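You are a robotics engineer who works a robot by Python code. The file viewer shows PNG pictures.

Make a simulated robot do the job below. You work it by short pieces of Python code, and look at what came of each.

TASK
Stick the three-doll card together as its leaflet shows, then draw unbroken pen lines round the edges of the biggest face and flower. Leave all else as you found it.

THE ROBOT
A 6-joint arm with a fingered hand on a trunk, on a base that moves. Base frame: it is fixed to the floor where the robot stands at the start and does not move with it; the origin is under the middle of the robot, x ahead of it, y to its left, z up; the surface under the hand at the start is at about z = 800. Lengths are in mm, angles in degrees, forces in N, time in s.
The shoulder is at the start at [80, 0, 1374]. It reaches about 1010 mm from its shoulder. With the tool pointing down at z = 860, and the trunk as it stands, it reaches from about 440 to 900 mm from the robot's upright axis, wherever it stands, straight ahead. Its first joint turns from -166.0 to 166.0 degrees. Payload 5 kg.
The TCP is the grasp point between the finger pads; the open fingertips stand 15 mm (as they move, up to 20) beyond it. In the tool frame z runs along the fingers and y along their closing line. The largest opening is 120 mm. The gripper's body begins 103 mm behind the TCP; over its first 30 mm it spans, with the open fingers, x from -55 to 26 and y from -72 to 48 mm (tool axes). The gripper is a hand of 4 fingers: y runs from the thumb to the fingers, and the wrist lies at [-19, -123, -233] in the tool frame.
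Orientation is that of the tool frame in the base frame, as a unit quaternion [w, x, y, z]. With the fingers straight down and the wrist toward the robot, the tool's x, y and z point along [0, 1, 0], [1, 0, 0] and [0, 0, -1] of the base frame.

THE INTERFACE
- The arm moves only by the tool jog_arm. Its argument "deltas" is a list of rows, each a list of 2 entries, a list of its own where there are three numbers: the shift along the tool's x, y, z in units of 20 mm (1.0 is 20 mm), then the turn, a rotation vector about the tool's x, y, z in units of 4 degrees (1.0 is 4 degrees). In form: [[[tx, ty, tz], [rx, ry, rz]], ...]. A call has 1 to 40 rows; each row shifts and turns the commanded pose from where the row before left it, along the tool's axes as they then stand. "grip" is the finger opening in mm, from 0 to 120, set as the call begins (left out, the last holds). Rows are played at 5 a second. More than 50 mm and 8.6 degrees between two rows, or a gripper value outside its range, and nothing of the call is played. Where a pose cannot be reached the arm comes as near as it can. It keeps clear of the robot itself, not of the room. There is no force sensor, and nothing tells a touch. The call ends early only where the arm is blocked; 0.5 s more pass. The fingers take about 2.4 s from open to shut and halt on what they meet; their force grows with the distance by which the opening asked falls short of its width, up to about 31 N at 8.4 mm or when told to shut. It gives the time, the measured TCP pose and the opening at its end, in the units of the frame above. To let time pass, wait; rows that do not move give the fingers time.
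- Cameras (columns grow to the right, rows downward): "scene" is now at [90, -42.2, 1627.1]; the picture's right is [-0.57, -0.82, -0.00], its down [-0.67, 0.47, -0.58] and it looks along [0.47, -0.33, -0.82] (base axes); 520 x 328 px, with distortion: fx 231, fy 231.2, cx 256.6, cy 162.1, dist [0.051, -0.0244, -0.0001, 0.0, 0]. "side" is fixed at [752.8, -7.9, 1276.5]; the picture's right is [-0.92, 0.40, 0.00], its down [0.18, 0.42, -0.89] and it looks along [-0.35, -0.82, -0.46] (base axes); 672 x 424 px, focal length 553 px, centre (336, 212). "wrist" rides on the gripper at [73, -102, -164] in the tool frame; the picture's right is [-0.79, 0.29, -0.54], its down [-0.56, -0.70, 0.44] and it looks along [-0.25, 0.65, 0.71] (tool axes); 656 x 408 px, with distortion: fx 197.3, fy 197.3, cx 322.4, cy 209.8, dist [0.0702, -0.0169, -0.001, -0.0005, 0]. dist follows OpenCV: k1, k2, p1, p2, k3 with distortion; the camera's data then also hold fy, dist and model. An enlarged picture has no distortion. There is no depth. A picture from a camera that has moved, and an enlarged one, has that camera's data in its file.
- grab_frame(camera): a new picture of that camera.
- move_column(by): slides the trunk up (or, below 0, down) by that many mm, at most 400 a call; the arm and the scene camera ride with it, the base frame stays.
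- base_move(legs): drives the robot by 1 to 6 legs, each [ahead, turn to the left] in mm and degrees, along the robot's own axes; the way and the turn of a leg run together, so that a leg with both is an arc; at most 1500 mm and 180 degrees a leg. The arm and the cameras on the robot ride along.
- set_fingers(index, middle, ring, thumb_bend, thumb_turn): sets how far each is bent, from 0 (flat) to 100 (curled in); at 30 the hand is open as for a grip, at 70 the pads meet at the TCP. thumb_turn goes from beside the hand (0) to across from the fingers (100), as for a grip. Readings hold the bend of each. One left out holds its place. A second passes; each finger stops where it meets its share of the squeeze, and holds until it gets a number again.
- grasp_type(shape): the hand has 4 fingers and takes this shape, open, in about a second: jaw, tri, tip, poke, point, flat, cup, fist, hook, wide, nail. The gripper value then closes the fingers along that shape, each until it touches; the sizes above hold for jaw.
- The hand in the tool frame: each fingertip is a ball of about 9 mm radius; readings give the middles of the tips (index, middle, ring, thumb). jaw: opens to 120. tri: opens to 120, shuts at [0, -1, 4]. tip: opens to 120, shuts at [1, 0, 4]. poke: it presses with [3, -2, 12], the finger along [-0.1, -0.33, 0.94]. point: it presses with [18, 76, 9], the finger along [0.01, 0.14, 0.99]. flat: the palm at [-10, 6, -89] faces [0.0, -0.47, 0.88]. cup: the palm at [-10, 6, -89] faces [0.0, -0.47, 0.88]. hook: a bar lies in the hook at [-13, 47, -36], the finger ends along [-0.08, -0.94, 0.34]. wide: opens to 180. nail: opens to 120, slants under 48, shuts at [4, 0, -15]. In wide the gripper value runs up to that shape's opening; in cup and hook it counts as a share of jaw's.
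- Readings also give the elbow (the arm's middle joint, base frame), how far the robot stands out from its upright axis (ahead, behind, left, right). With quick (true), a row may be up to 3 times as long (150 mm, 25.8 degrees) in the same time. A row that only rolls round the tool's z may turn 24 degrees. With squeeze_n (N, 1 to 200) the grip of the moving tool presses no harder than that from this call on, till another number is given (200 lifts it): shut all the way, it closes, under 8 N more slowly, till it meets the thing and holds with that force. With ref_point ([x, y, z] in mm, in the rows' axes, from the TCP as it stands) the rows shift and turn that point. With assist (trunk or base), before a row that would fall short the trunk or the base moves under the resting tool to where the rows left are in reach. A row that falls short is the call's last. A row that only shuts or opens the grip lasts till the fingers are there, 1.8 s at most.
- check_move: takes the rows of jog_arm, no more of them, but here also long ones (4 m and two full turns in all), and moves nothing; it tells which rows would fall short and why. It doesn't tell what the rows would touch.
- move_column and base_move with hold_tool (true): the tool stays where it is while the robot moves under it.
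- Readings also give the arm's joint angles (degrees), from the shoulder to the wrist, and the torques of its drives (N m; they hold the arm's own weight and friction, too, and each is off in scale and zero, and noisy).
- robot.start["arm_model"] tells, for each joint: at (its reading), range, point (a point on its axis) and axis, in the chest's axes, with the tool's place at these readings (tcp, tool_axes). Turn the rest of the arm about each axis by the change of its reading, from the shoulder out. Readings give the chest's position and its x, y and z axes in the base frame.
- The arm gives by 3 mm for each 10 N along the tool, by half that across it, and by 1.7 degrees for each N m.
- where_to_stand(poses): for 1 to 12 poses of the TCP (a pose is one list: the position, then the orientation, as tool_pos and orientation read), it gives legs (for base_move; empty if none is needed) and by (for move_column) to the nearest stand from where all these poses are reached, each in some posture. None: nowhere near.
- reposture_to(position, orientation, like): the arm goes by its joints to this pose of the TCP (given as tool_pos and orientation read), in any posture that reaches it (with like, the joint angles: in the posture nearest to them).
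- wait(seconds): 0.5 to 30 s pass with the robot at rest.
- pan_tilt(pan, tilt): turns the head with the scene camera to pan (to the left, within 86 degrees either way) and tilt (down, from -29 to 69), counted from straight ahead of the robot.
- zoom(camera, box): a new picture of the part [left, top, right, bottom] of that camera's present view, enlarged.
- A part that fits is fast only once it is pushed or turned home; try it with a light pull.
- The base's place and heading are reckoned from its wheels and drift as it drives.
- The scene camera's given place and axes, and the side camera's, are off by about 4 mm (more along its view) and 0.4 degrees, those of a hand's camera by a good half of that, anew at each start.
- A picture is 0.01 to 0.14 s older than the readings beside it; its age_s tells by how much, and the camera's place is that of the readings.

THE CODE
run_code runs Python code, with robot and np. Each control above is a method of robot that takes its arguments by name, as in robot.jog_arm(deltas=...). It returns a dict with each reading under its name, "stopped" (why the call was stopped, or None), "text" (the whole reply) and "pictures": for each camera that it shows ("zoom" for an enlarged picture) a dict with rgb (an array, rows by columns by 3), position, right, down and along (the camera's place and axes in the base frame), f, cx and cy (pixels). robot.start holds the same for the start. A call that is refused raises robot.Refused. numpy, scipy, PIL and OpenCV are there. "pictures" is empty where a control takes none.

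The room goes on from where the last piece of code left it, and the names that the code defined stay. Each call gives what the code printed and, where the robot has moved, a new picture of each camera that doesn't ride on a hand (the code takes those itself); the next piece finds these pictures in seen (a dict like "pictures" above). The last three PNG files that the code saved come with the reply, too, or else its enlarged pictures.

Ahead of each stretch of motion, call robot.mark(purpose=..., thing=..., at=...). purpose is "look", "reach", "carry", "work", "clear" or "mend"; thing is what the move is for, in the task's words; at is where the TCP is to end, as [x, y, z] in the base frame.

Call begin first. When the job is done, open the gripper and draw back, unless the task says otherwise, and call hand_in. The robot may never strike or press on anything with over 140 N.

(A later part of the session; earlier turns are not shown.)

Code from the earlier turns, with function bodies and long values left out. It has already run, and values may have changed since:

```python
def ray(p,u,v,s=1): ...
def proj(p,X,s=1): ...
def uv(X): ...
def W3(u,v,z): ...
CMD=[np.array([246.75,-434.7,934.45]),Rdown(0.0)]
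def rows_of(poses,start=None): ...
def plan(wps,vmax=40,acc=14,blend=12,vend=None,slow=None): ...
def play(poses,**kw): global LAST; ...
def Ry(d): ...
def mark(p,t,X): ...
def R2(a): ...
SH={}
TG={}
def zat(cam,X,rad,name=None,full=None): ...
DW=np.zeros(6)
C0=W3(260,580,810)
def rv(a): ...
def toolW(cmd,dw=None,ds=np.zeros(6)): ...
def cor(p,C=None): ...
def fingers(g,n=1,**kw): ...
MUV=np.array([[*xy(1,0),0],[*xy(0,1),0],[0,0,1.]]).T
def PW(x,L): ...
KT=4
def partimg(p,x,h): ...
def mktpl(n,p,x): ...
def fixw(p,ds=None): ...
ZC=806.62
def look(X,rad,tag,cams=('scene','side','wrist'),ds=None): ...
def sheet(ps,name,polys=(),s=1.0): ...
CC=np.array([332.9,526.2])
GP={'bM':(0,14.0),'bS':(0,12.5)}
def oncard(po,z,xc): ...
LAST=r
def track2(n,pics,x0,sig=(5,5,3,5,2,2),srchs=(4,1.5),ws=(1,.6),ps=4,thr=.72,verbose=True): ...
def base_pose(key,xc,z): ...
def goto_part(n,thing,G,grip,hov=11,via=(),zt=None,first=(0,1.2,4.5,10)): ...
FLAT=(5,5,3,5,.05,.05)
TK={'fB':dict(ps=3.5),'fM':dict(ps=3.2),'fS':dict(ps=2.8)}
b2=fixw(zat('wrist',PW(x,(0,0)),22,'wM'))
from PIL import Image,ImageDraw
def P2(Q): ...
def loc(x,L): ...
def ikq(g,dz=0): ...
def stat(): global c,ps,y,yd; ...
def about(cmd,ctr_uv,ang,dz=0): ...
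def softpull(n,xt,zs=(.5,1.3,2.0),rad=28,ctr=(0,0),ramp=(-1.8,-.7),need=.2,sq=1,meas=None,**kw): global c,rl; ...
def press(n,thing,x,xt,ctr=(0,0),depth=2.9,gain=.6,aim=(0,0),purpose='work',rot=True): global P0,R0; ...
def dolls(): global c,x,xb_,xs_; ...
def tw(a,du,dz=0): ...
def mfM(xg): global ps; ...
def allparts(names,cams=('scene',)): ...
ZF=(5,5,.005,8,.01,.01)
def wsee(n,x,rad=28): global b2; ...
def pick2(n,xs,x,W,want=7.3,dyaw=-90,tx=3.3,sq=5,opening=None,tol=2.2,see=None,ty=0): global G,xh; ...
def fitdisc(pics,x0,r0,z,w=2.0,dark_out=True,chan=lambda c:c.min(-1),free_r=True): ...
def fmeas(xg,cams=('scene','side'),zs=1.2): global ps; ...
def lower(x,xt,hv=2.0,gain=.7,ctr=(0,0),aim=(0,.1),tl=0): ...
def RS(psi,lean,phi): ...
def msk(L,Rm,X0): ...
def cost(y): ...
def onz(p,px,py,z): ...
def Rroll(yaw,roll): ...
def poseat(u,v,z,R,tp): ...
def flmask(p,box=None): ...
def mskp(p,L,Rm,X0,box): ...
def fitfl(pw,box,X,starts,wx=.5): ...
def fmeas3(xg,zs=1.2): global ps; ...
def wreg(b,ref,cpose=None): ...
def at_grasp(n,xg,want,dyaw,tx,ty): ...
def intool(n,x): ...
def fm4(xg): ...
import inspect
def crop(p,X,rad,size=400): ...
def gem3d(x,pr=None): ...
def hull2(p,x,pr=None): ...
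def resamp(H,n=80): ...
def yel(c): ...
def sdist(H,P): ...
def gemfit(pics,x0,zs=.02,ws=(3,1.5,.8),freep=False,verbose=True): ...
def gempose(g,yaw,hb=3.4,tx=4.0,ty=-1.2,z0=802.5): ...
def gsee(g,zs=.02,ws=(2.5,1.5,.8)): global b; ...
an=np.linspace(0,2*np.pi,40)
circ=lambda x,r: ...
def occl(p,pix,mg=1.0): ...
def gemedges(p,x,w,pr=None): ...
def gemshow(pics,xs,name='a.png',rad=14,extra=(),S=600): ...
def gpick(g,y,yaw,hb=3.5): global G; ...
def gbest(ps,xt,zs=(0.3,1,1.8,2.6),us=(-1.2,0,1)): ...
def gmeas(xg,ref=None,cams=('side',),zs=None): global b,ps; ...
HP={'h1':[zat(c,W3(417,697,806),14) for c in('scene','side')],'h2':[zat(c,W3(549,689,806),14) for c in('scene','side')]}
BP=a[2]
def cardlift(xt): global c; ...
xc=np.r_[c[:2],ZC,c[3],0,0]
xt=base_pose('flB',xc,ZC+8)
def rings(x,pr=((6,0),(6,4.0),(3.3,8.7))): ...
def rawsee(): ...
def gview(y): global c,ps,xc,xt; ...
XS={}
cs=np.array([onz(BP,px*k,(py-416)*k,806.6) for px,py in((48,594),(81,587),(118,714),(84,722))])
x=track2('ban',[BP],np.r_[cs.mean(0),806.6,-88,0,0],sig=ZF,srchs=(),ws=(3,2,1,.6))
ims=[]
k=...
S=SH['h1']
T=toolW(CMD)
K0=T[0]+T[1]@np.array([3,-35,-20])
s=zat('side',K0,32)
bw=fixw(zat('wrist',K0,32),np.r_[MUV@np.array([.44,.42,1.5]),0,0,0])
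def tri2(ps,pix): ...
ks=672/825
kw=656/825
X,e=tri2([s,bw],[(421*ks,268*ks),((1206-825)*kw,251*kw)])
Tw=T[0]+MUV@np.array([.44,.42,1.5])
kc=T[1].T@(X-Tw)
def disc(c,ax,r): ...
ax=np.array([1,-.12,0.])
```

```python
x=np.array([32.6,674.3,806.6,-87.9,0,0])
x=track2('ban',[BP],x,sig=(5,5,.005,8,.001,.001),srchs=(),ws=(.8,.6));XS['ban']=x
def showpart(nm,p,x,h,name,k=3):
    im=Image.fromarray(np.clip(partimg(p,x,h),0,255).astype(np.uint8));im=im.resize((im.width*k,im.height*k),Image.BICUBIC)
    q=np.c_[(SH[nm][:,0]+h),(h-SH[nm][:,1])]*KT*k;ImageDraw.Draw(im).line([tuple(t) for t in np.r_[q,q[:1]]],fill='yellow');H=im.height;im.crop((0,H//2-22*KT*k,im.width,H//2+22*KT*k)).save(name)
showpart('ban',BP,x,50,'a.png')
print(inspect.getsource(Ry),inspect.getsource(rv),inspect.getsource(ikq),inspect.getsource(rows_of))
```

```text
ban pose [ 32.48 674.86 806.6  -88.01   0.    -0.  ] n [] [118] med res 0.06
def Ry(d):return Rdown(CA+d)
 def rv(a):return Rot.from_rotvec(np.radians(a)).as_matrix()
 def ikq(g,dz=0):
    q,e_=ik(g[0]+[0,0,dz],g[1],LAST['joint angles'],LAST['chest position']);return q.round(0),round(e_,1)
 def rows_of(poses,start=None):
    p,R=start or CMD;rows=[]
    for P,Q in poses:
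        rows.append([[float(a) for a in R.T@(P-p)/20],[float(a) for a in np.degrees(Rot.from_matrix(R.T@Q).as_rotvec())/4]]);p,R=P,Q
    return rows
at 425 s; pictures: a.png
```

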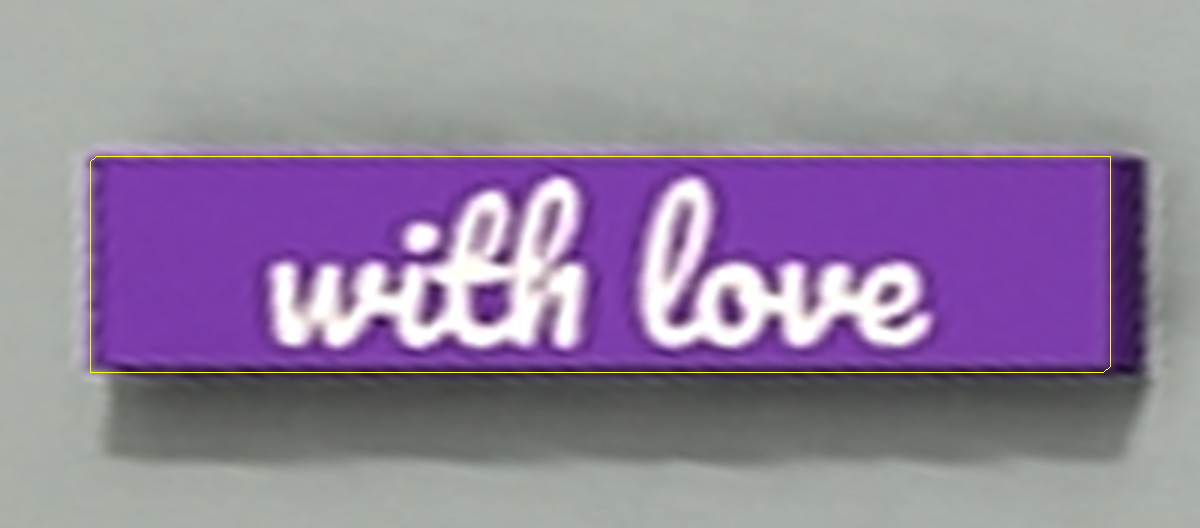

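```python
mktpl('ban',BP,XS['ban']);TK['ban']={'ps':3.5};GP['ban']=(0,0);GP['h1']=GP['h2']=(2.6,1.25)
def pitched(G,a,pt=(4,-1.3,-5.5)):
    R=G[1]@rv([a,0,0]);pt=np.array(pt);return (G[0]+G[1]@pt-R@pt,R)
def gp3(n,x,want,dyaw,tx,ty,pitch):return pitched(at_grasp(n,x,want,dyaw,tx,ty),pitch)
for pt in(0,2):
    G=gp3('ban',XS['ban'],7.4,0,4,-1.2,pt);print(pt,[ikq(G,d) for d in(0,11,25)])
for nm in('h1','h2'):
    G=gp3(nm,XS[nm],7.4,-44,4.6,-1.2,1.5);print(nm,[ikq(G,d) for d in(0,25)])
    G=gp3(nm,oncard(TG[nm],ZC+4,xc),7.4,-44,4.6,-1.2,1.5);print(nm,[ikq(G,d) for d in(0,25)])
G=gp3('ban',oncard(TG['ban'],ZC+4,xc),7.4,0,4,-1.2,2);print([ikq(G,d) for d in(0,25)])
print(LAST['joint angles'],[j['range'] for j in robot.start['arm_model']['joints']] if 'joints' in robot.start['arm_model'] else robot.start['arm_model'])
```

```text
0 [(array([  13.,   32.,    0.,   84.,  -41., -113.,   76.]), np.float64(0.0)), (array([  13.,   33.,    0.,   85.,  -41., -114.,   75.]), np.float64(0.0)), (array([  13.,   34.,    0.,   86.,  -42., -115.,   74.]), np.float64(2.5))]
2 [(array([  14.,   32.,    0.,   84.,  -39., -113.,   76.]), np.float64(0.0)), (array([  14.,   33.,    0.,   85.,  -39., -115.,   75.]), np.float64(0.0)), (array([  14.,   34.,    0.,   86.,  -40., -115.,   74.]), np.float64(5.4))]
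h1 [(array([ 57.,  45.,   0.,  62.,  -0., -71.,  -0.]), np.float64(0.0)), (array([ 57.,  45.,   0.,  65.,  -0., -74.,  -0.]), np.float64(0.0))]
h1 [(array([ 54.,  23.,   0., 101.,  -5., -89.,   8.]), np.float64(0.0)), (array([ 54.,  25.,   0., 103.,  -5., -93.,   7.]), np.float64(0.0))]
h2 [(array([ 65.,  69.,   0.,  12.,   7., -45., -12.]), np.float64(6.4)), (array([ 65.,  71.,   0.,  12.,   7., -48., -11.]), np.float64(1.2))]
h2 [(array([ 64.,  34.,   0.,  83.,   0., -81.,  -1.]), np.float64(0.0)), (array([ 64.,  35.,   0.,  85.,   0., -85.,  -1.]), np.float64(0.0))]
[(array([ 67.,  34.,   0.,  82.,  25., -91., -41.]), np.float64(0.0)), (array([ 67.,  36.,   0.,  84.,  25., -94., -40.]), np.float64(0.0))]
[52.5, 10.0, 0.0, 122.0, -8.9, -95.6, 10.5] {'at': [84.35, 17.54, 0.0, 108.65, 41.37, -115.09, -62.48], 'range': [[-164.0, 164.0], [-66.0, 124.0], [0.0, 0.0], [2.0, 147.0], [-164.0, 164.0], [-115.0, 115.0], [-172.0, 172.0]], 'point': [[80.0, 0.2, 105.1], [80.0, 0.2, 0.1], [83.6, -36.5, -116.4], [95.7, -158.7, -376.4], [106.6, -268.8, -343.4], [125.0, -454.4, -206.9], [167.1, -454.4, -262.8]], 'axis': [[0.0, -0.0001, -1.0], [-0.9951, -0.0985, 0.0], [0.0, 0.0, 0.0], [-0.9951, -0.0985, 0.0], [0.0795, -0.803, 0.5906], [-0.7084, -0.4624, -0.5333], [0.6015, -0.0001, -0.7989]], 'slides': [False, False, False, False, False, False, False], 'tcp': [247.8, -435.0, -440.0], 'tool_axes': [[-0.0002, 1.0, -0.0002], [1.0, 0.0002, -0.0004], [-0.0004, -0.0002, -1.0]]}
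at 425 s; pictures: none, as the robot has not moved
```

```python
for dy,pt in((-45,0),(-45,-1),(-50,0),(-40,0),(-22,0)):
    G=gp3('h2',XS['h2'],7.4,dy,4.6,-1.2,pt);print(dy,pt,[ikq(G,d) for d in(0,25)])
G=gp3('h2',XS['h2'],7.4,-45,4.6,-1.2,0)
pl=plan([(CMD[0]+[0,0,25],CMD[1]),(G[0]+[0,0,30],G[1]),G]);print(robot.check_move(deltas=rows_of(pl))['text'])
print(DW,C0,LAST['chest position'])
```

```text
-45 0 [(array([ 65.,  69.,   0.,  12.,   6., -44., -11.]), np.float64(1.8)), (array([ 65.,  65.,   0.,  24.,   6., -52.,  -9.]), np.float64(0.0))]
-45 -1 [(array([ 65.,  66.,   0.,  18.,   6., -46., -10.]), np.float64(0.0)), (array([ 65.,  63.,   0.,  28.,   6., -53.,  -9.]), np.float64(0.0))]
-50 0 [(array([ 64.,  67.,   0.,  17.,   1., -46.,  -2.]), np.float64(0.0)), (array([ 64.,  63.,   0.,  28.,   1., -54.,  -2.]), np.float64(0.0))]
-40 0 [(array([ 66.,  69.,   0.,  12.,  11., -44., -19.]), np.float64(5.0)), (array([ 66.,  69.,   0.,  16.,  10., -49., -18.]), np.float64(0.0))]
-22 0 [(array([ 68.,  69.,   0.,  12.,  25., -49., -44.]), np.float64(22.2)), (array([ 68.,  71.,   0.,  12.,  25., -51., -43.]), np.float64(17.0))]
every row is in reach
fingertips at the last pose, as now bent (base frame): [[478.0, -759.0, 816.0], [456.0, -755.0, 858.0], [436.0, -762.0, 868.0], [463.0, -740.0, 818.0]]
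[ 1.4   0.69 -1.02  0.22  0.01 -0.13] [ 461.47 -437.09  810.  ] [0.5, 0.4, 1239.7]
at 425 s; pictures: scene, side
```

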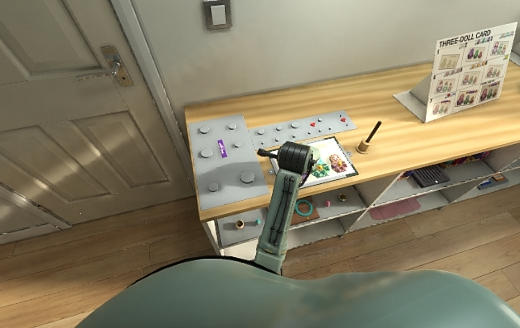

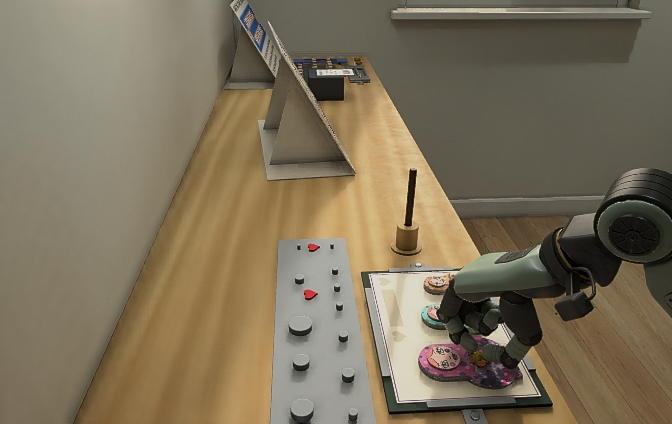

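```python
n='h2';HG={'h2':(-47,4.6,-1.2,-1.5),'h1':(-44,4.6,-1.2,1.2),'ban':(0,4,-1.2,2)}
G=gp3(n,XS[n],7.4,*HG[n]);print(ikq(G))
r=goto_part(n,'heart',G,19,hov=11,first=(0,0,1.5,5,11),zt=836)
x=wsee(n,XS[n],24);print(x-XS[n])
ps=look(PW(XS[n],(0,0)),24,'h',('scene','side'))+[b2,zat('side',PW(xt,(0,0)),24)];sheet(ps,'a.png',[(PW(x,SH[n]),'cyan')],1)
```

```text
(array([ 65.,  63.,   0.,  23.,   4., -48.,  -7.]), np.float64(0.0))
t 429.7 stop None uvz [555.77 689.43] 813.6 yaw -40.1 err uvz [-0.33  1.44] 0.9 rot [0.22 0.3  0.45] gap 18.1 tips [4.6, 18.7, -15.3] [1.6, -19.3, -16.6] chest 1239.7 j6 -50.3
h2 pose [547.56 686.52 806.82   6.08   0.     0.01] n [] [63] med res 0.07
[-0.81 -2.36 -0.   -0.24 -0.    0.  ]
at 430 s; pictures: scene, side, a.png
```

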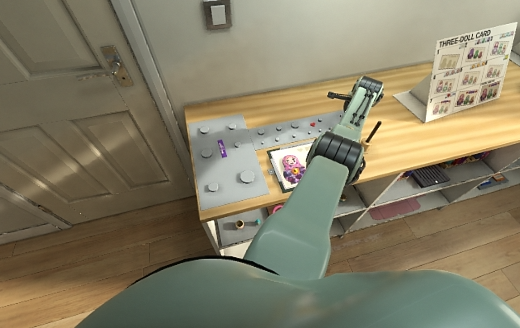

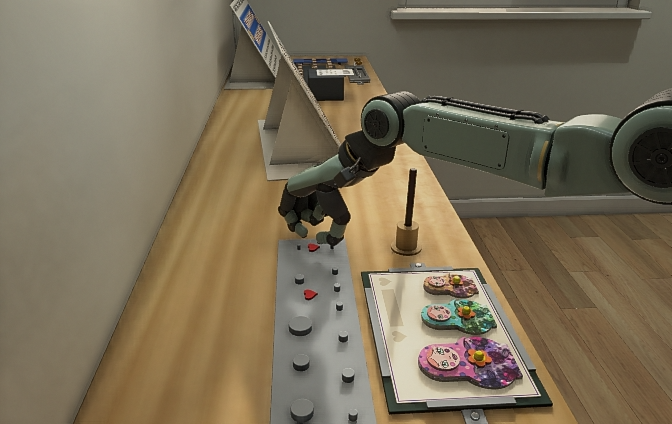

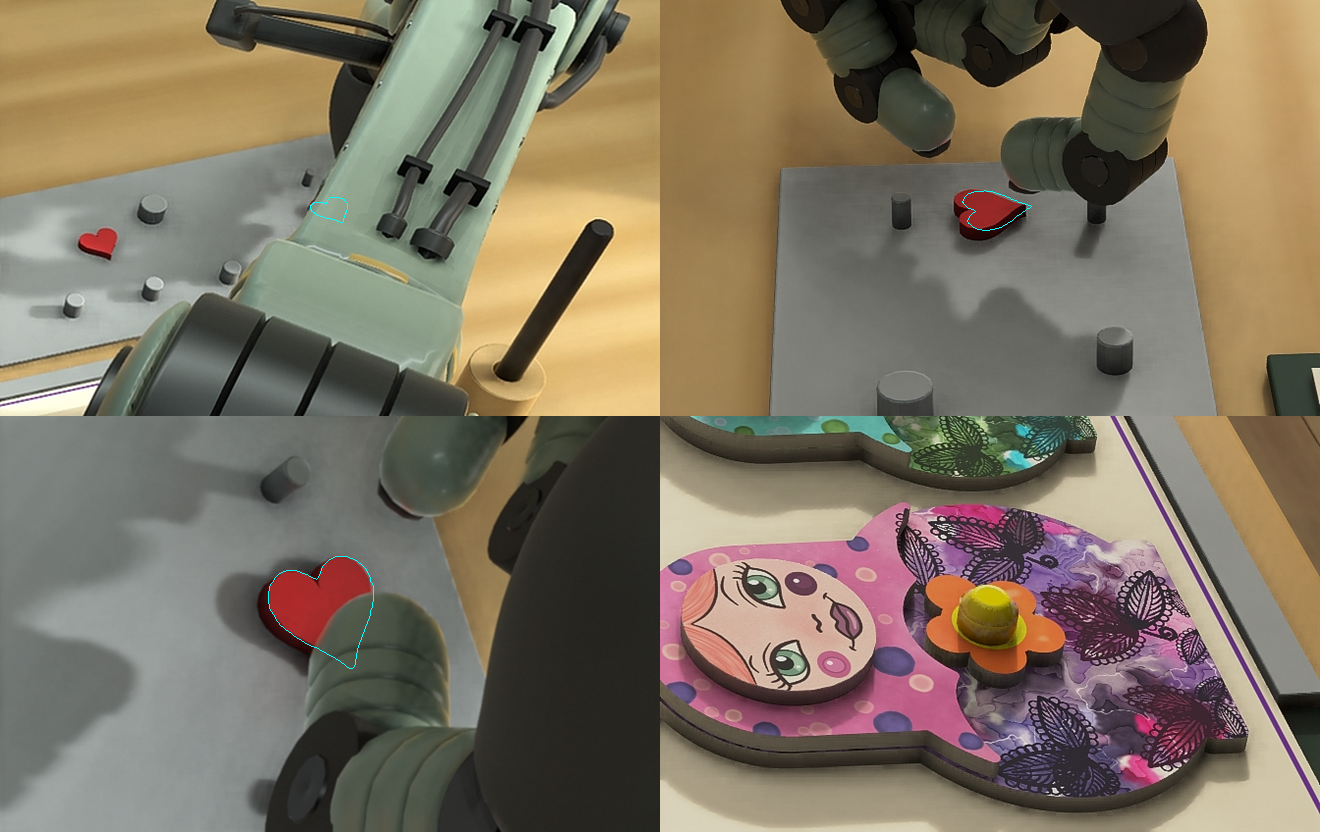

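```python
def twosee(items):
    A=[];B=[]
    for nm,x0 in items:
        p=fixw(zat('wrist',PW(x0,(0,0)),24));y=track2(nm,[p],x0,sig=(8,8,.005,8,.001,.001),srchs=(),ws=(3,2,1.2,.6),verbose=False);d=MUV.T@(PW(y,(0,0))-cor(p)['position']);d=d/-d[2]
        print(nm,'apparent',(y-x0)[:4],'ray',d);A+=[[1,0,d[0]],[0,1,d[1]]];B+=list((x0-y)[:2])
    e=np.linalg.lstsq(np.array(A),np.array(B),rcond=None)[0];print('hand is off by',e,'res',np.array(A)@e-B);return e
e=twosee([('h1',XS['h1']),('h2',XS['h2'])])
T=toolW(CMD);s=ps[1]
def ballc(p,X,r):
    c=cor(p);d=X-c['position'];d/=np.linalg.norm(d);e1=np.cross(d,[0,0,1]);e1/=np.linalg.norm(e1);e2=np.cross(d,e1);return X+r*np.outer(np.cos(an),e1)+r*np.outer(np.sin(an),e2)
tp=np.array(LAST['fingertips']);sheet([s,b2],'a.png',[(ballc(s,T[0]+MUV@e+T[1]@tp[i],9.5),'cyan') for i in(0,3)],1.3)
```

```text
h1 apparent [ 1.96 -2.02 -0.    0.27] ray [-0.06  0.26 -1.  ]
h2 apparent [-0.83 -2.34 -0.   -0.2 ] ray [ 0.72  0.2  -1.  ]
hand is off by [-1.71  1.37  3.52] res [ 0.02  0.26 -0.02 -0.26]
at 430 s; pictures: a.png
```

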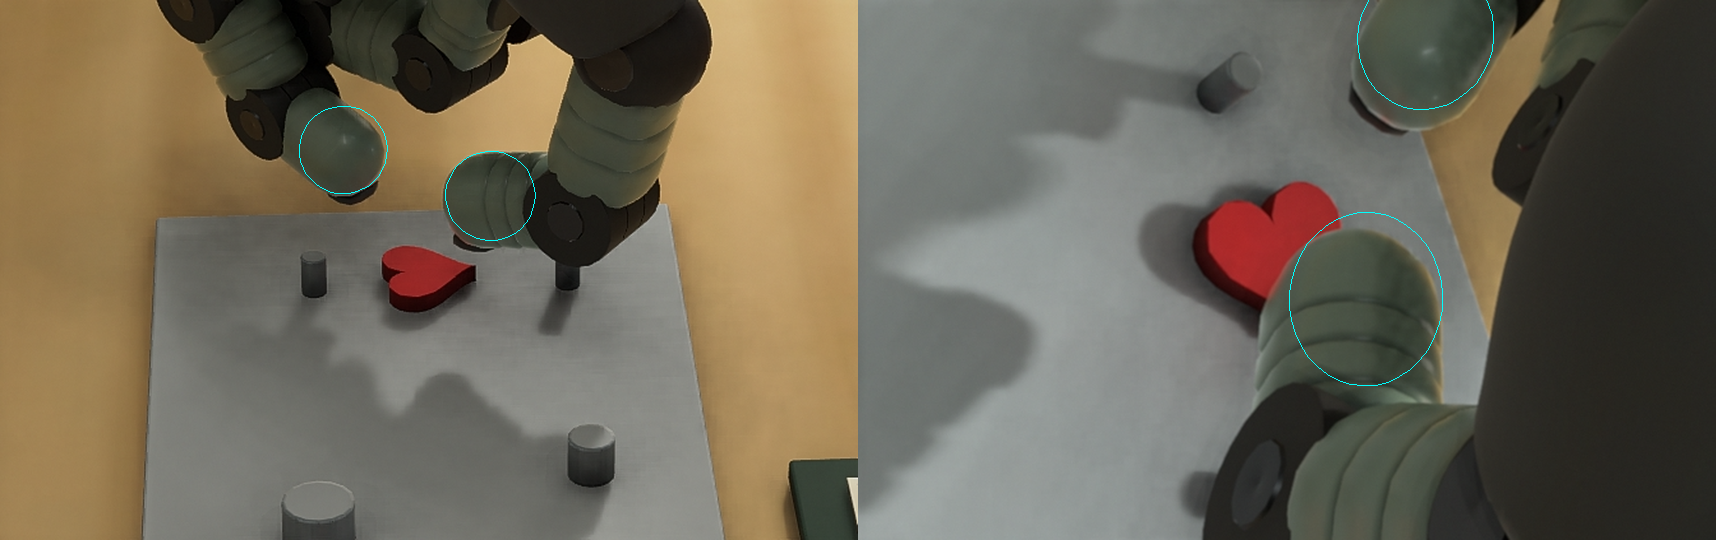

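```python
G0=gp3(n,XS[n],7.4,*HG[n]);ec=np.array([-1.3,1.5,2.9])
G=(G0[0]-MUV@ec+[0,0,1.2],G0[1])
r=play(plan([(G[0]+[0,0,4],G[1]),G],vmax=5,acc=3,blend=2));print(r['joint torques'])
e=twosee([('h1',XS['h1']),('h2',XS['h2'])])
T=toolW(CMD);s=zat('side',PW(XS[n],(0,0)),20);tp=np.array(LAST['fingertips']);b2=fixw(zat('wrist',PW(XS[n],(0,0)),24),np.r_[MUV@e,0,0,0])
print('heart in tool',T[1].T@(PW(XS[n],GP[n])-T[0]-MUV@e))
sheet([s,b2],'a.png',[(ballc(s,T[0]+MUV@e+T[1]@tp[i],9.5),'cyan') for i in(0,3)]+[(PW(XS[n],SH[n]),'yellow')],1.3)
```

```text
t 430.9 stop None uvz [556.3  689.73] 801.0 yaw -40.21 err uvz [-1.1   3.24] 1.0 rot [0.11 0.27 0.34] gap 18.1 tips [4.6, 18.7, -15.3] [1.6, -19.3, -16.6] chest 1239.7 j6 -46.0
[0.71, 43.14, -0.33, 10.86, 0.42, 0.78, 0.12]
h1 apparent [ 1.23 -2.06  0.    0.06] ray [-0.08  0.29 -1.  ]
h2 apparent [-1.59 -2.31 -0.   -0.83] ray [ 0.77  0.23 -1.  ]
hand is off by [-0.95  1.33  3.28] res [ 0.02  0.23 -0.02 -0.23]
heart in tool [ 4.98 -1.28 -5.82]
at 431 s; pictures: scene, side, a.png
```

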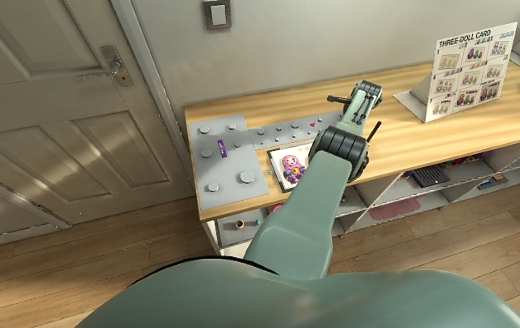

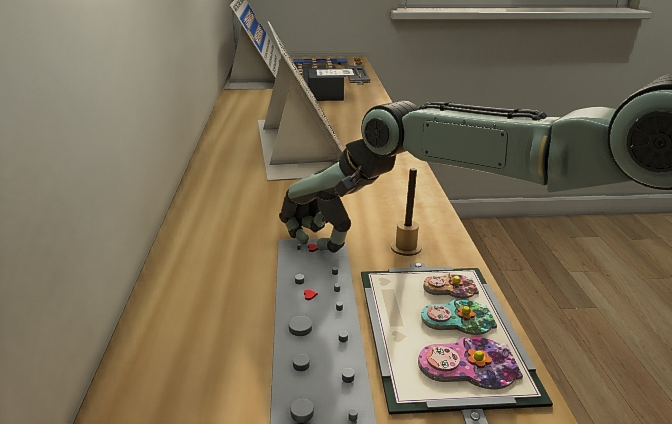

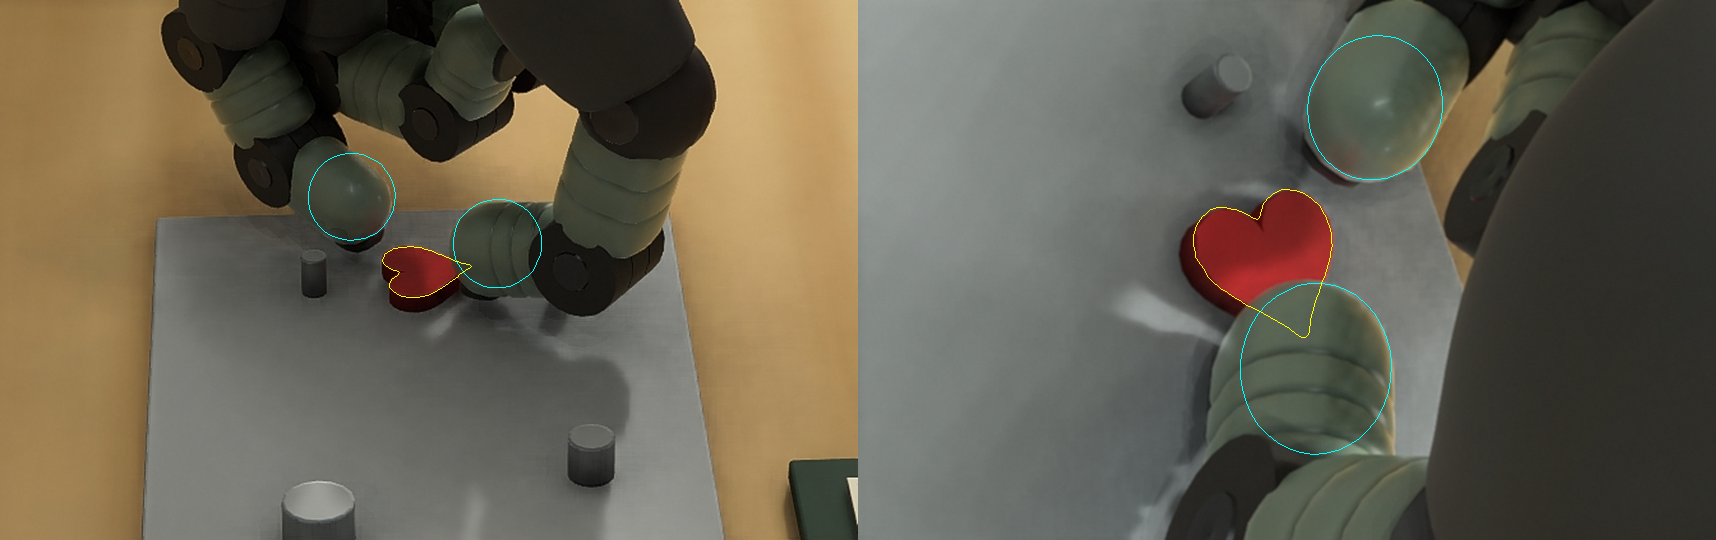

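```python
G=(CMD[0]+CMD[1]@np.array([.5,0,0])-[0,0,1.5],CMD[1]);r=play([G,G]);print(r['joint torques'])
e=twosee([('h1',XS['h1']),('h2',XS['h2'])]);T=toolW(CMD);t=T[1].T@(PW(XS[n],GP[n])-T[0]-MUV@e);print('heart in tool',t)
if t[2]<-6.8 and abs(t[0]-4.5)<1.3:
    r=fingers(0,squeeze_n=5)
    s=zat('side',PW(XS[n],(0,0)),20);b2=fixw(zat('wrist',PW(XS[n],(0,0)),24),np.r_[MUV@e,0,0,0])
    xh=track2(n,[s,b2],XS[n],sig=(5,5,1,8,2,2),srchs=(),ws=(2,1.2,.6));print(xh-XS[n],'heart in tool',T[1].T@(PW(xh,GP[n])-T[0]-MUV@e))
    sheet([s,b2],'a.png',[(PW(xh,SH[n]),'yellow')],1.3)
```

```text
t 431.5 stop None uvz [554.9  688.28] 799.1 yaw -40.21 err uvz [-2.12  1.47] 0.6 rot [0.25 0.19 0.34] gap 18.1 tips [4.6, 18.7, -15.3] [1.6, -19.3, -16.6] chest 1239.7 j6 -45.3
[0.26, 42.78, -0.46, 11.5, 0.39, 0.92, 0.07]
h1 apparent [ 1.7  -1.74  0.    0.18] ray [-0.08  0.29 -1.  ]
h2 apparent [-0.14 -2.09 -0.   -0.08] ray [ 0.79  0.23 -1.  ]
hand is off by [-1.52  1.37  2.08] res [ 0.02  0.24 -0.02 -0.24]
heart in tool [ 4.01 -0.87 -8.51]
t 432.6 stop None uvz [556.36 689.54] 797.7 yaw -40.21 err uvz [-0.65  2.72] -0.8 rot [0.14 0.16 0.34] gap 13.1 tips [5.9, 16.3, -14.4] [3.0, -16.0, -17.6] chest 1239.7 j6 -45.2
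h2 pose [547.83 689.86 807.76  11.01   0.29   0.48] n [] [76, 43] med res 0.09
[-0.54  0.98  0.94  4.69  0.28  0.47] heart in tool [ 5.29 -0.39 -9.43]
at 433 s; pictures: scene, side, a.png
```

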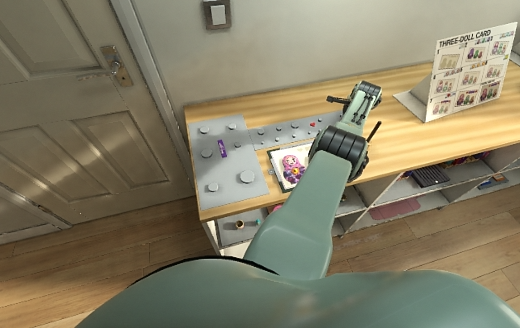

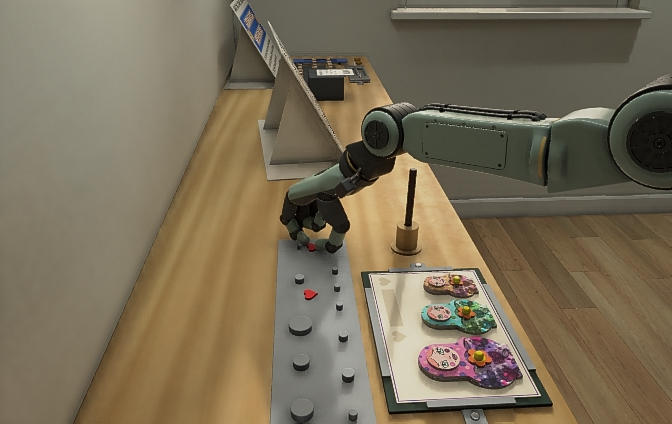

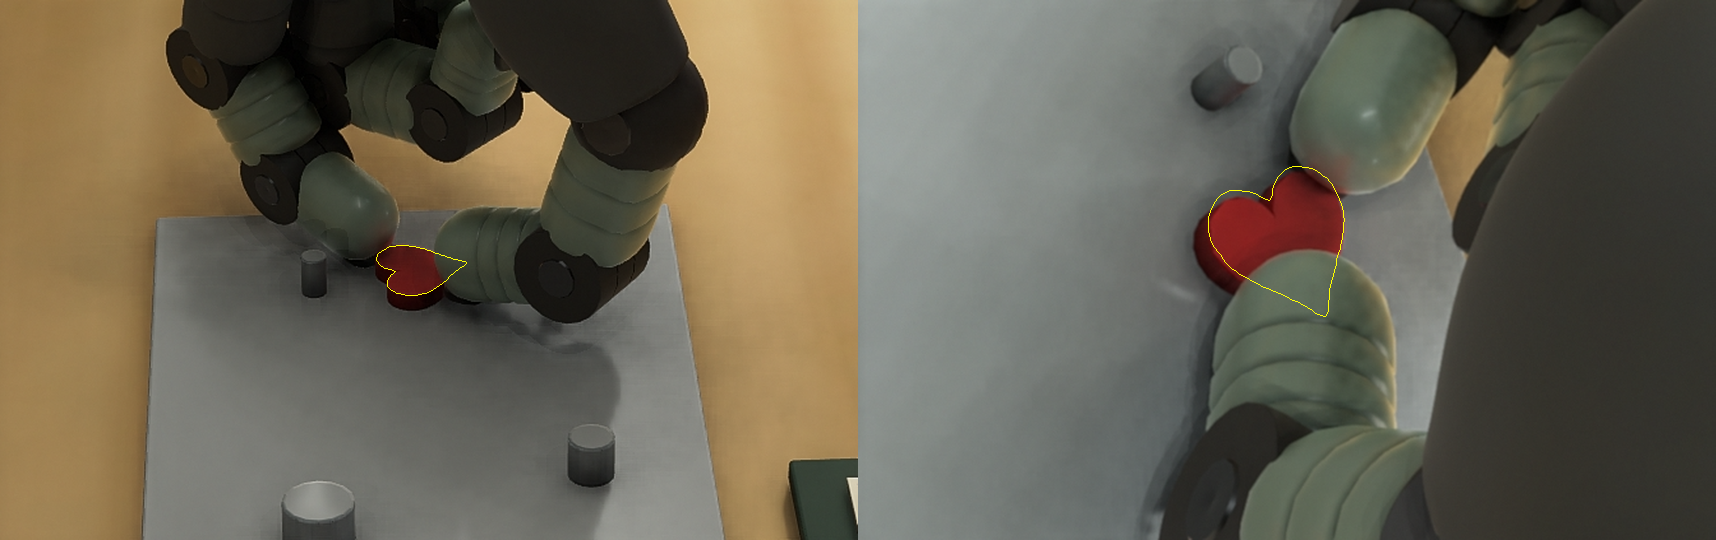

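```python
mark('carry','heart',PW(oncard(TG[n],ZC+4,xc),GP[n]))
r=play([(CMD[0]+[0,0,z],CMD[1]) for z in(.6,1.2,1.8,2.4,3,3)],grip=0,squeeze_n=5)
e=twosee([('h1',XS['h1'])]) if False else e
s=zat('side',PW(XS[n],(0,0)),20);b2=fixw(zat('wrist',PW(XS[n],(0,0)),24),np.r_[MUV@e,0,0,0])
x1=track2(n,[s],xh+[0,0,1,0,0,0],sig=(1,5,3,8,3,3),srchs=(),ws=(2.5,1.2,.6));x2=track2(n,[b2],xh+[0,0,1,0,0,0],sig=(5,5,1,8,3,3),srchs=(),ws=(2.5,1.2,.6))
T=toolW(CMD);print('heart in tool',T[1].T@(PW(x2,GP[n])-T[0]-MUV@e))
sheet([s,b2],'a.png',[(PW(x1,SH[n]),'yellow'),(PW(x2,SH[n]),'cyan')],1.3)
```

```text
t 434.3 stop None uvz [556.93 689.74] 802.3 yaw -40.32 err uvz [-0.08  2.92] 0.8 rot [0.03 0.13 0.23] gap 0.2 tips [6.2, 6.0, -13.6] [3.3, -9.0, -17.1] chest 1239.7 j6 -46.8
h2 pose [547.89 687.14 812.02  11.8    0.31   0.67] n [] [2] med res 0.01
h2 pose [546.26 689.46 808.73  -3.2   -0.53  -0.2 ] n [] [26] med res 0.09
heart in tool [ 5.55 -2.02 -7.45]
at 434 s; pictures: scene, side, a.png
```

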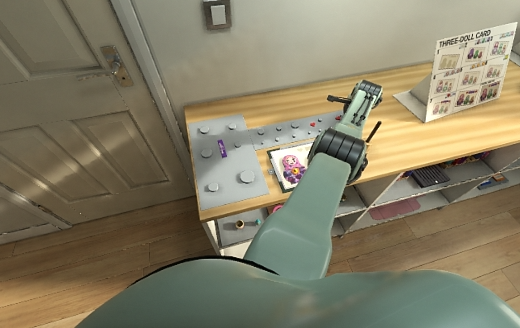

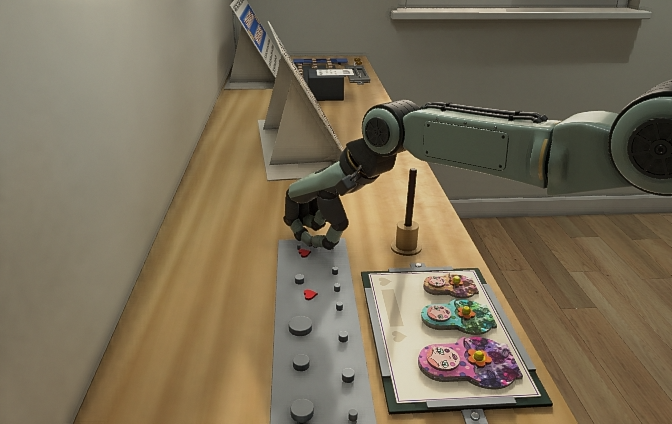

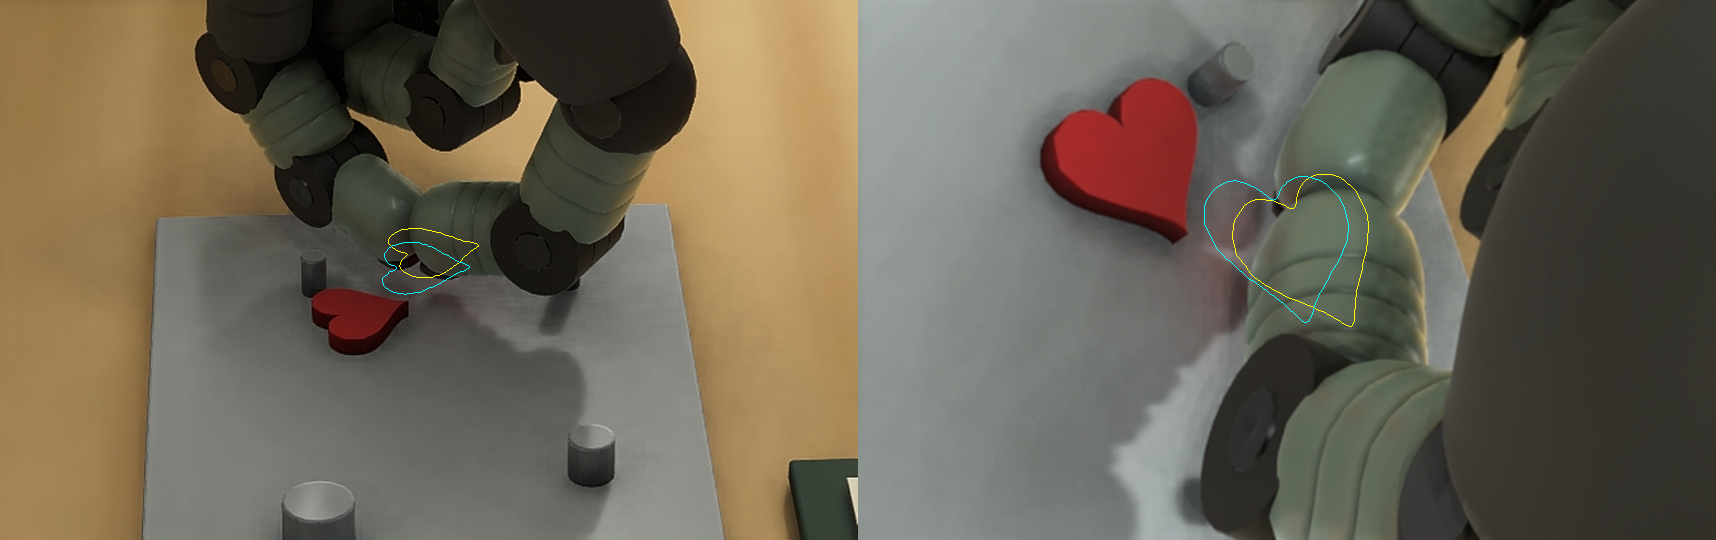

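```python
s=zat('side',W3(532,703,806),20);b2=fixw(zat('wrist',W3(532,703,806),26),np.r_[MUV@np.array([-1.2,1.4,3.0]),0,0,0])
p0=onz(ps[1],0,0,806.7)
x=track2(n,[s],np.array([528.5,703.5,806.75,16,0,0]),sig=(8,8,.005,10,.001,.001),srchs=(),ws=(4,3,2,1.2,.6))
x2=track2(n,[b2],x,sig=(8,8,.005,10,.001,.001),srchs=(),ws=(3,2,1.2,.6))
XS['h2']=x
for q in((547,714),(547,659)):
    print(fitdisc([HP['h2'][1]],q,2.5,811.8,w=2.0))
pc=fitdisc([HP['h2'][1]],(547,714),2.5,811.8,w=2.0)[0]
sheet([s,b2],'a.png',[(PW(x,SH[n]),'yellow'),(circ(np.r_[pc,811.8,0,0,0],2.6),'cyan')],1.3)
print('shoulder',uv(np.array([80,0,0.])))
for dy in(0,-10,-22,-45,-60,-90):
    G=gp3(n,x,7.4,dy,4,-1.2,-1.5);print(dy,round(x[3]+dy),ikq(G,-2.5),ikq(G,40),ikq(G,90))
```

```text
h2 pose [530.27 702.87 806.75  50.32  -0.     0.  ] n [] [25] med res 0.14
h2 pose [531.87 703.98 806.75  18.7    0.    -0.  ] n [] [107] med res 0.04
(array([547.46, 713.62]), np.float64(2.6479579543799963), np.float64(0.018041902087426287))
(array([547.46, 658.71]), np.float64(2.6257650407454527), np.float64(0.06455037321696322))
shoulder [-26.44  75.5 ]
0 50 (array([  69.,   70.,    0.,   12.,   37.,  -76., -105.]), np.float64(114.9)) (array([  69.,   73.,    0.,   12.,   37.,  -79., -103.]), np.float64(107.7)) (array([  69.,   77.,    0.,   12.,   37.,  -83., -101.]), np.float64(101.4))
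-10 40 (array([ 69.,  70.,   0.,  12.,  38., -72., -97.]), np.float64(99.5)) (array([ 69.,  73.,   0.,  12.,  38., -75., -96.]), np.float64(92.0)) (array([ 69.,  76.,   0.,  12.,  38., -78., -93.]), np.float64(85.4))
-22 28 (array([ 69.,  69.,   0.,  12.,  39., -66., -88.]), np.float64(80.4)) (array([ 69.,  72.,   0.,  12.,  38., -70., -86.]), np.float64(72.6)) (array([ 69.,  76.,   0.,  12.,  38., -73., -84.]), np.float64(65.7))
-45 5 (array([ 69.,  69.,   0.,  12.,  35., -56., -68.]), np.float64(44.2)) (array([ 69.,  72.,   0.,  12.,  35., -59., -65.]), np.float64(35.8)) (array([ 69.,  76.,   0.,  12.,  34., -63., -63.]), np.float64(28.4))
-60 -10 (array([ 67.,  68.,   0.,  12.,  29., -50., -51.]), np.float64(23.0)) (array([ 67.,  72.,   0.,  12.,  28., -53., -49.]), np.float64(14.3)) (array([ 68.,  75.,   0.,  12.,  27., -58., -47.]), np.float64(6.7))
-90 -40 (array([ 63.,  62.,   0.,  26.,   3., -49.,  -6.]), np.float64(0.0)) (array([ 63.,  60.,   0.,  36.,   3., -58.,  -5.]), np.float64(0.0)) (array([ 63.,  61.,   0.,  43.,   3., -65.,  -5.]), np.float64(0.0))
at 434 s; pictures: a.png
```

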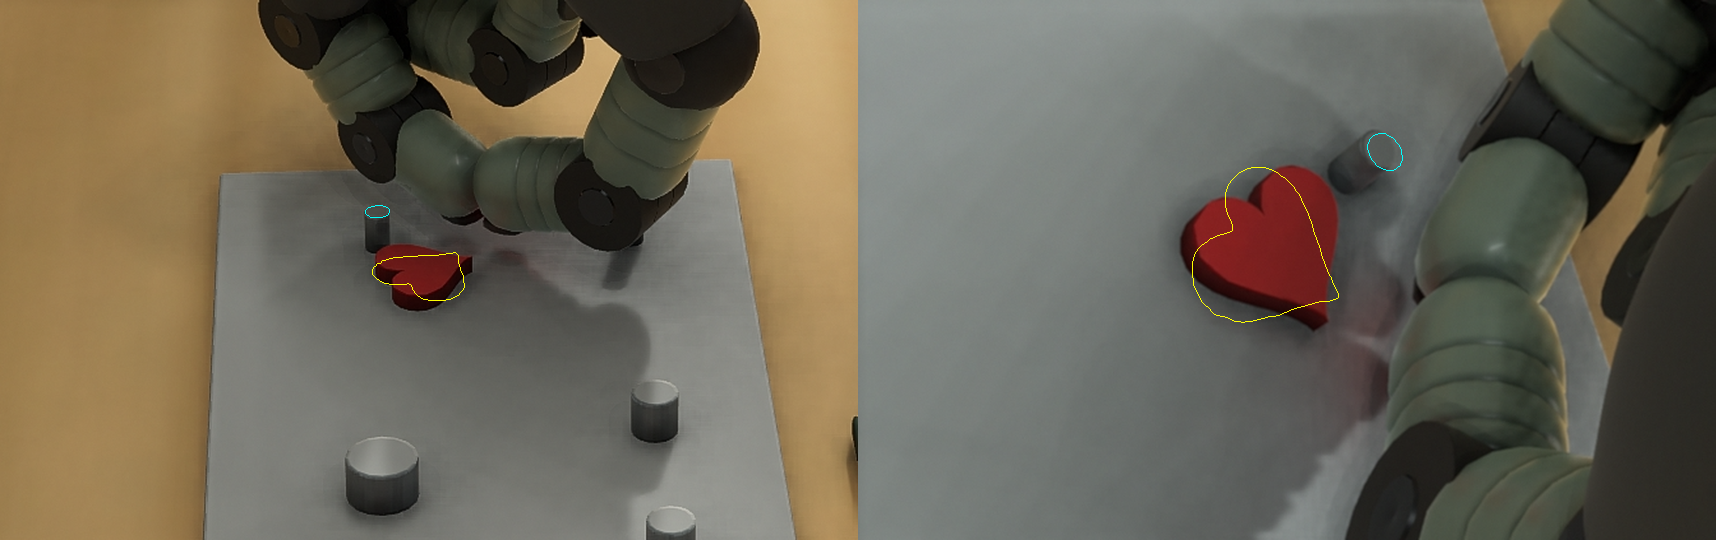

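```python
x=track2(n,[s],x2+[.5,-.2,0,0,0,0],sig=(8,8,.005,10,.001,.001),srchs=(),ws=(1.2,.8,.6));XS['h2']=x
e=twosee([('h1',XS['h1']),('h2',XS['h2'])]);T=toolW(CMD);ball=MUV.T@(T[0]+T[1]@np.array([6,6,-14.]))+e;print('ball',ball,'top in tool',T[1].T@(PW(x,(0,0))-T[0]-MUV@e))
ct=MUV.T@PW(x,(5.2,-4.2));F=np.array([-.95,.3,0]);nrm=np.r_[R2(x[3])@[.676,-.737],0]
b0=ct+5.3*nrm;b0[2]=806.75-6.4+14;print('contact ball',b0)
mark('mend','heart',CMD[0]+MUV@(b0+14*F-ball))
A=CMD[0]+MUV@(b0-3*F-ball);B=CMD[0]+MUV@(b0+14*F-ball)
print(ikq((A,CMD[1])),ikq((B,CMD[1])))
r=play(plan([(A,CMD[1]),(B,CMD[1])],vmax=3.5,acc=2,blend=2))
s=zat('side',W3(520,708,806),20);b2=fixw(zat('wrist',W3(520,708,806),26),np.r_[MUV@e,0,0,0]);sheet([s,b2],'a.png',[(PW(x+np.r_[13*F,-10,0,0],SH[n]),'yellow')],1.3)
```

```text
h2 pose [532.5  703.59 806.75  18.97   0.     0.  ] n [] [96] med res 0.07
h1 apparent [ 0.85 -1.38 -0.   -0.02] ray [-0.08  0.29 -1.  ]
h2 apparent [-1.53 -1.95 -0.   -0.41] ray [ 0.66  0.32 -1.  ]
hand is off by [-0.59  0.68  3.24] res [-0.01  0.23  0.01 -0.23]
ball [554.63 696.11 816.64] top in tool [27.66 -3.   -4.34]
contact ball [543.44 698.78 814.35]
(array([ 65.,  60.,   0.,  29.,   4., -51.,  -6.]), np.float64(0.0)) (array([ 63.,  57.,   0.,  35.,   3., -54.,  -4.]), np.float64(0.0))
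t 436.4 stop None uvz [533.57 697.13] 801.9 yaw -40.43 err uvz [1.04 3.45] 2.69 rot [-0.3   0.04  0.11] gap 0.2 tips [5.8, 6.4, -14.5] [3.3, -9.0, -17.1] chest 1239.7 j6 -53.1
at 436 s; pictures: scene, side, a.png
```

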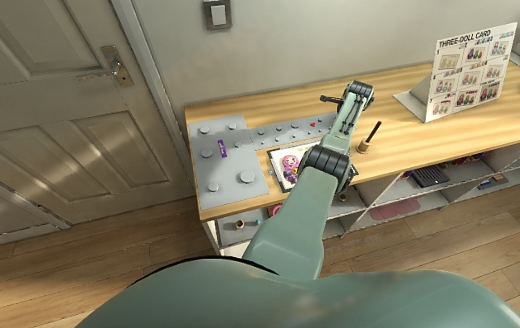

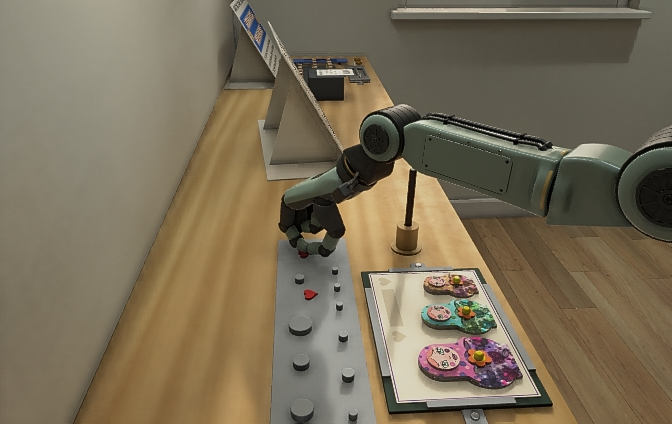

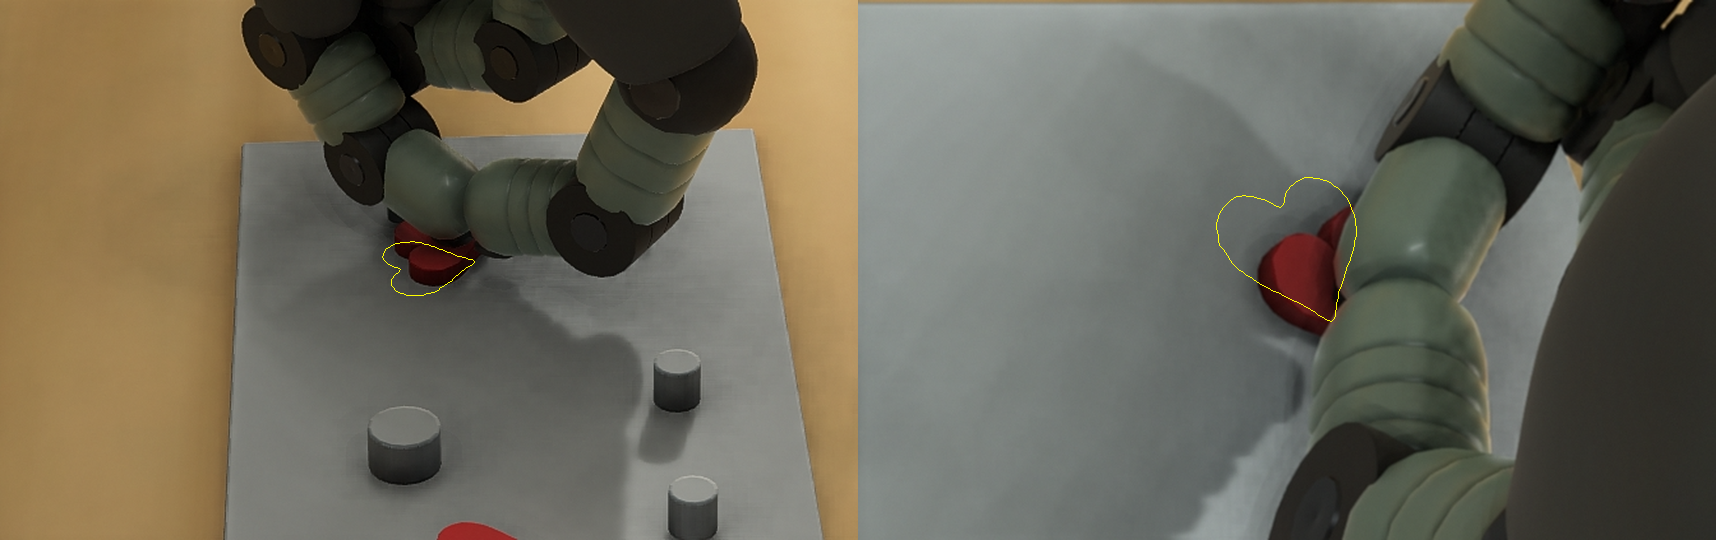

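```python
print(r['joint torques'])
x1=track2(n,[s],x,sig=(8,8,.005,10,.001,.001),srchs=(),ws=(2,1.2,.6));print(x1-x)
x2=track2(n,[b2],x1,sig=(8,8,.005,10,.001,.001),srchs=(),ws=(2,1.2,.6));print(x2-x)
e=twosee([('h1',XS['h1']),('h2',x1)]);T=toolW(CMD);print('top in tool',T[1].T@(PW(x1,(0,0))-T[0]-MUV@e))
i1=crop(s,PW(x1,(0,0)),20,760)[0];i2=crop(b2,PW(x1,(0,0)),20,760)[0]
Image.fromarray(np.clip(255*(np.hstack([i1,i2])/180)**.7,0,255).astype(np.uint8)).save('a.png')
```

```text
[-0.18, 37.04, -0.17, 9.57, 0.21, 0.39, -0.04]
h2 pose [530.26 704.42 806.75  16.5    0.     0.  ] n [] [59] med res 0.06
[-2.24  0.83 -0.   -2.47 -0.    0.  ]
h2 pose [530.17 704.89 806.75  16.25   0.     0.  ] n [] [9] med res 0.1
[-2.33  1.3  -0.   -2.72 -0.    0.  ]
h1 apparent [-0.85 -2.79 -0.    0.57] ray [ 0.07  0.24 -1.  ]
h2 apparent [-0.  0.  0.  0.] ray [ 0.82  0.3  -1.  ]
hand is off by [ 1.05  1.77 -1.4 ] res [ 0.11 -1.35 -0.11  1.35]
top in tool [  7.36   5.15 -10.98]
at 436 s; pictures: a.png
```

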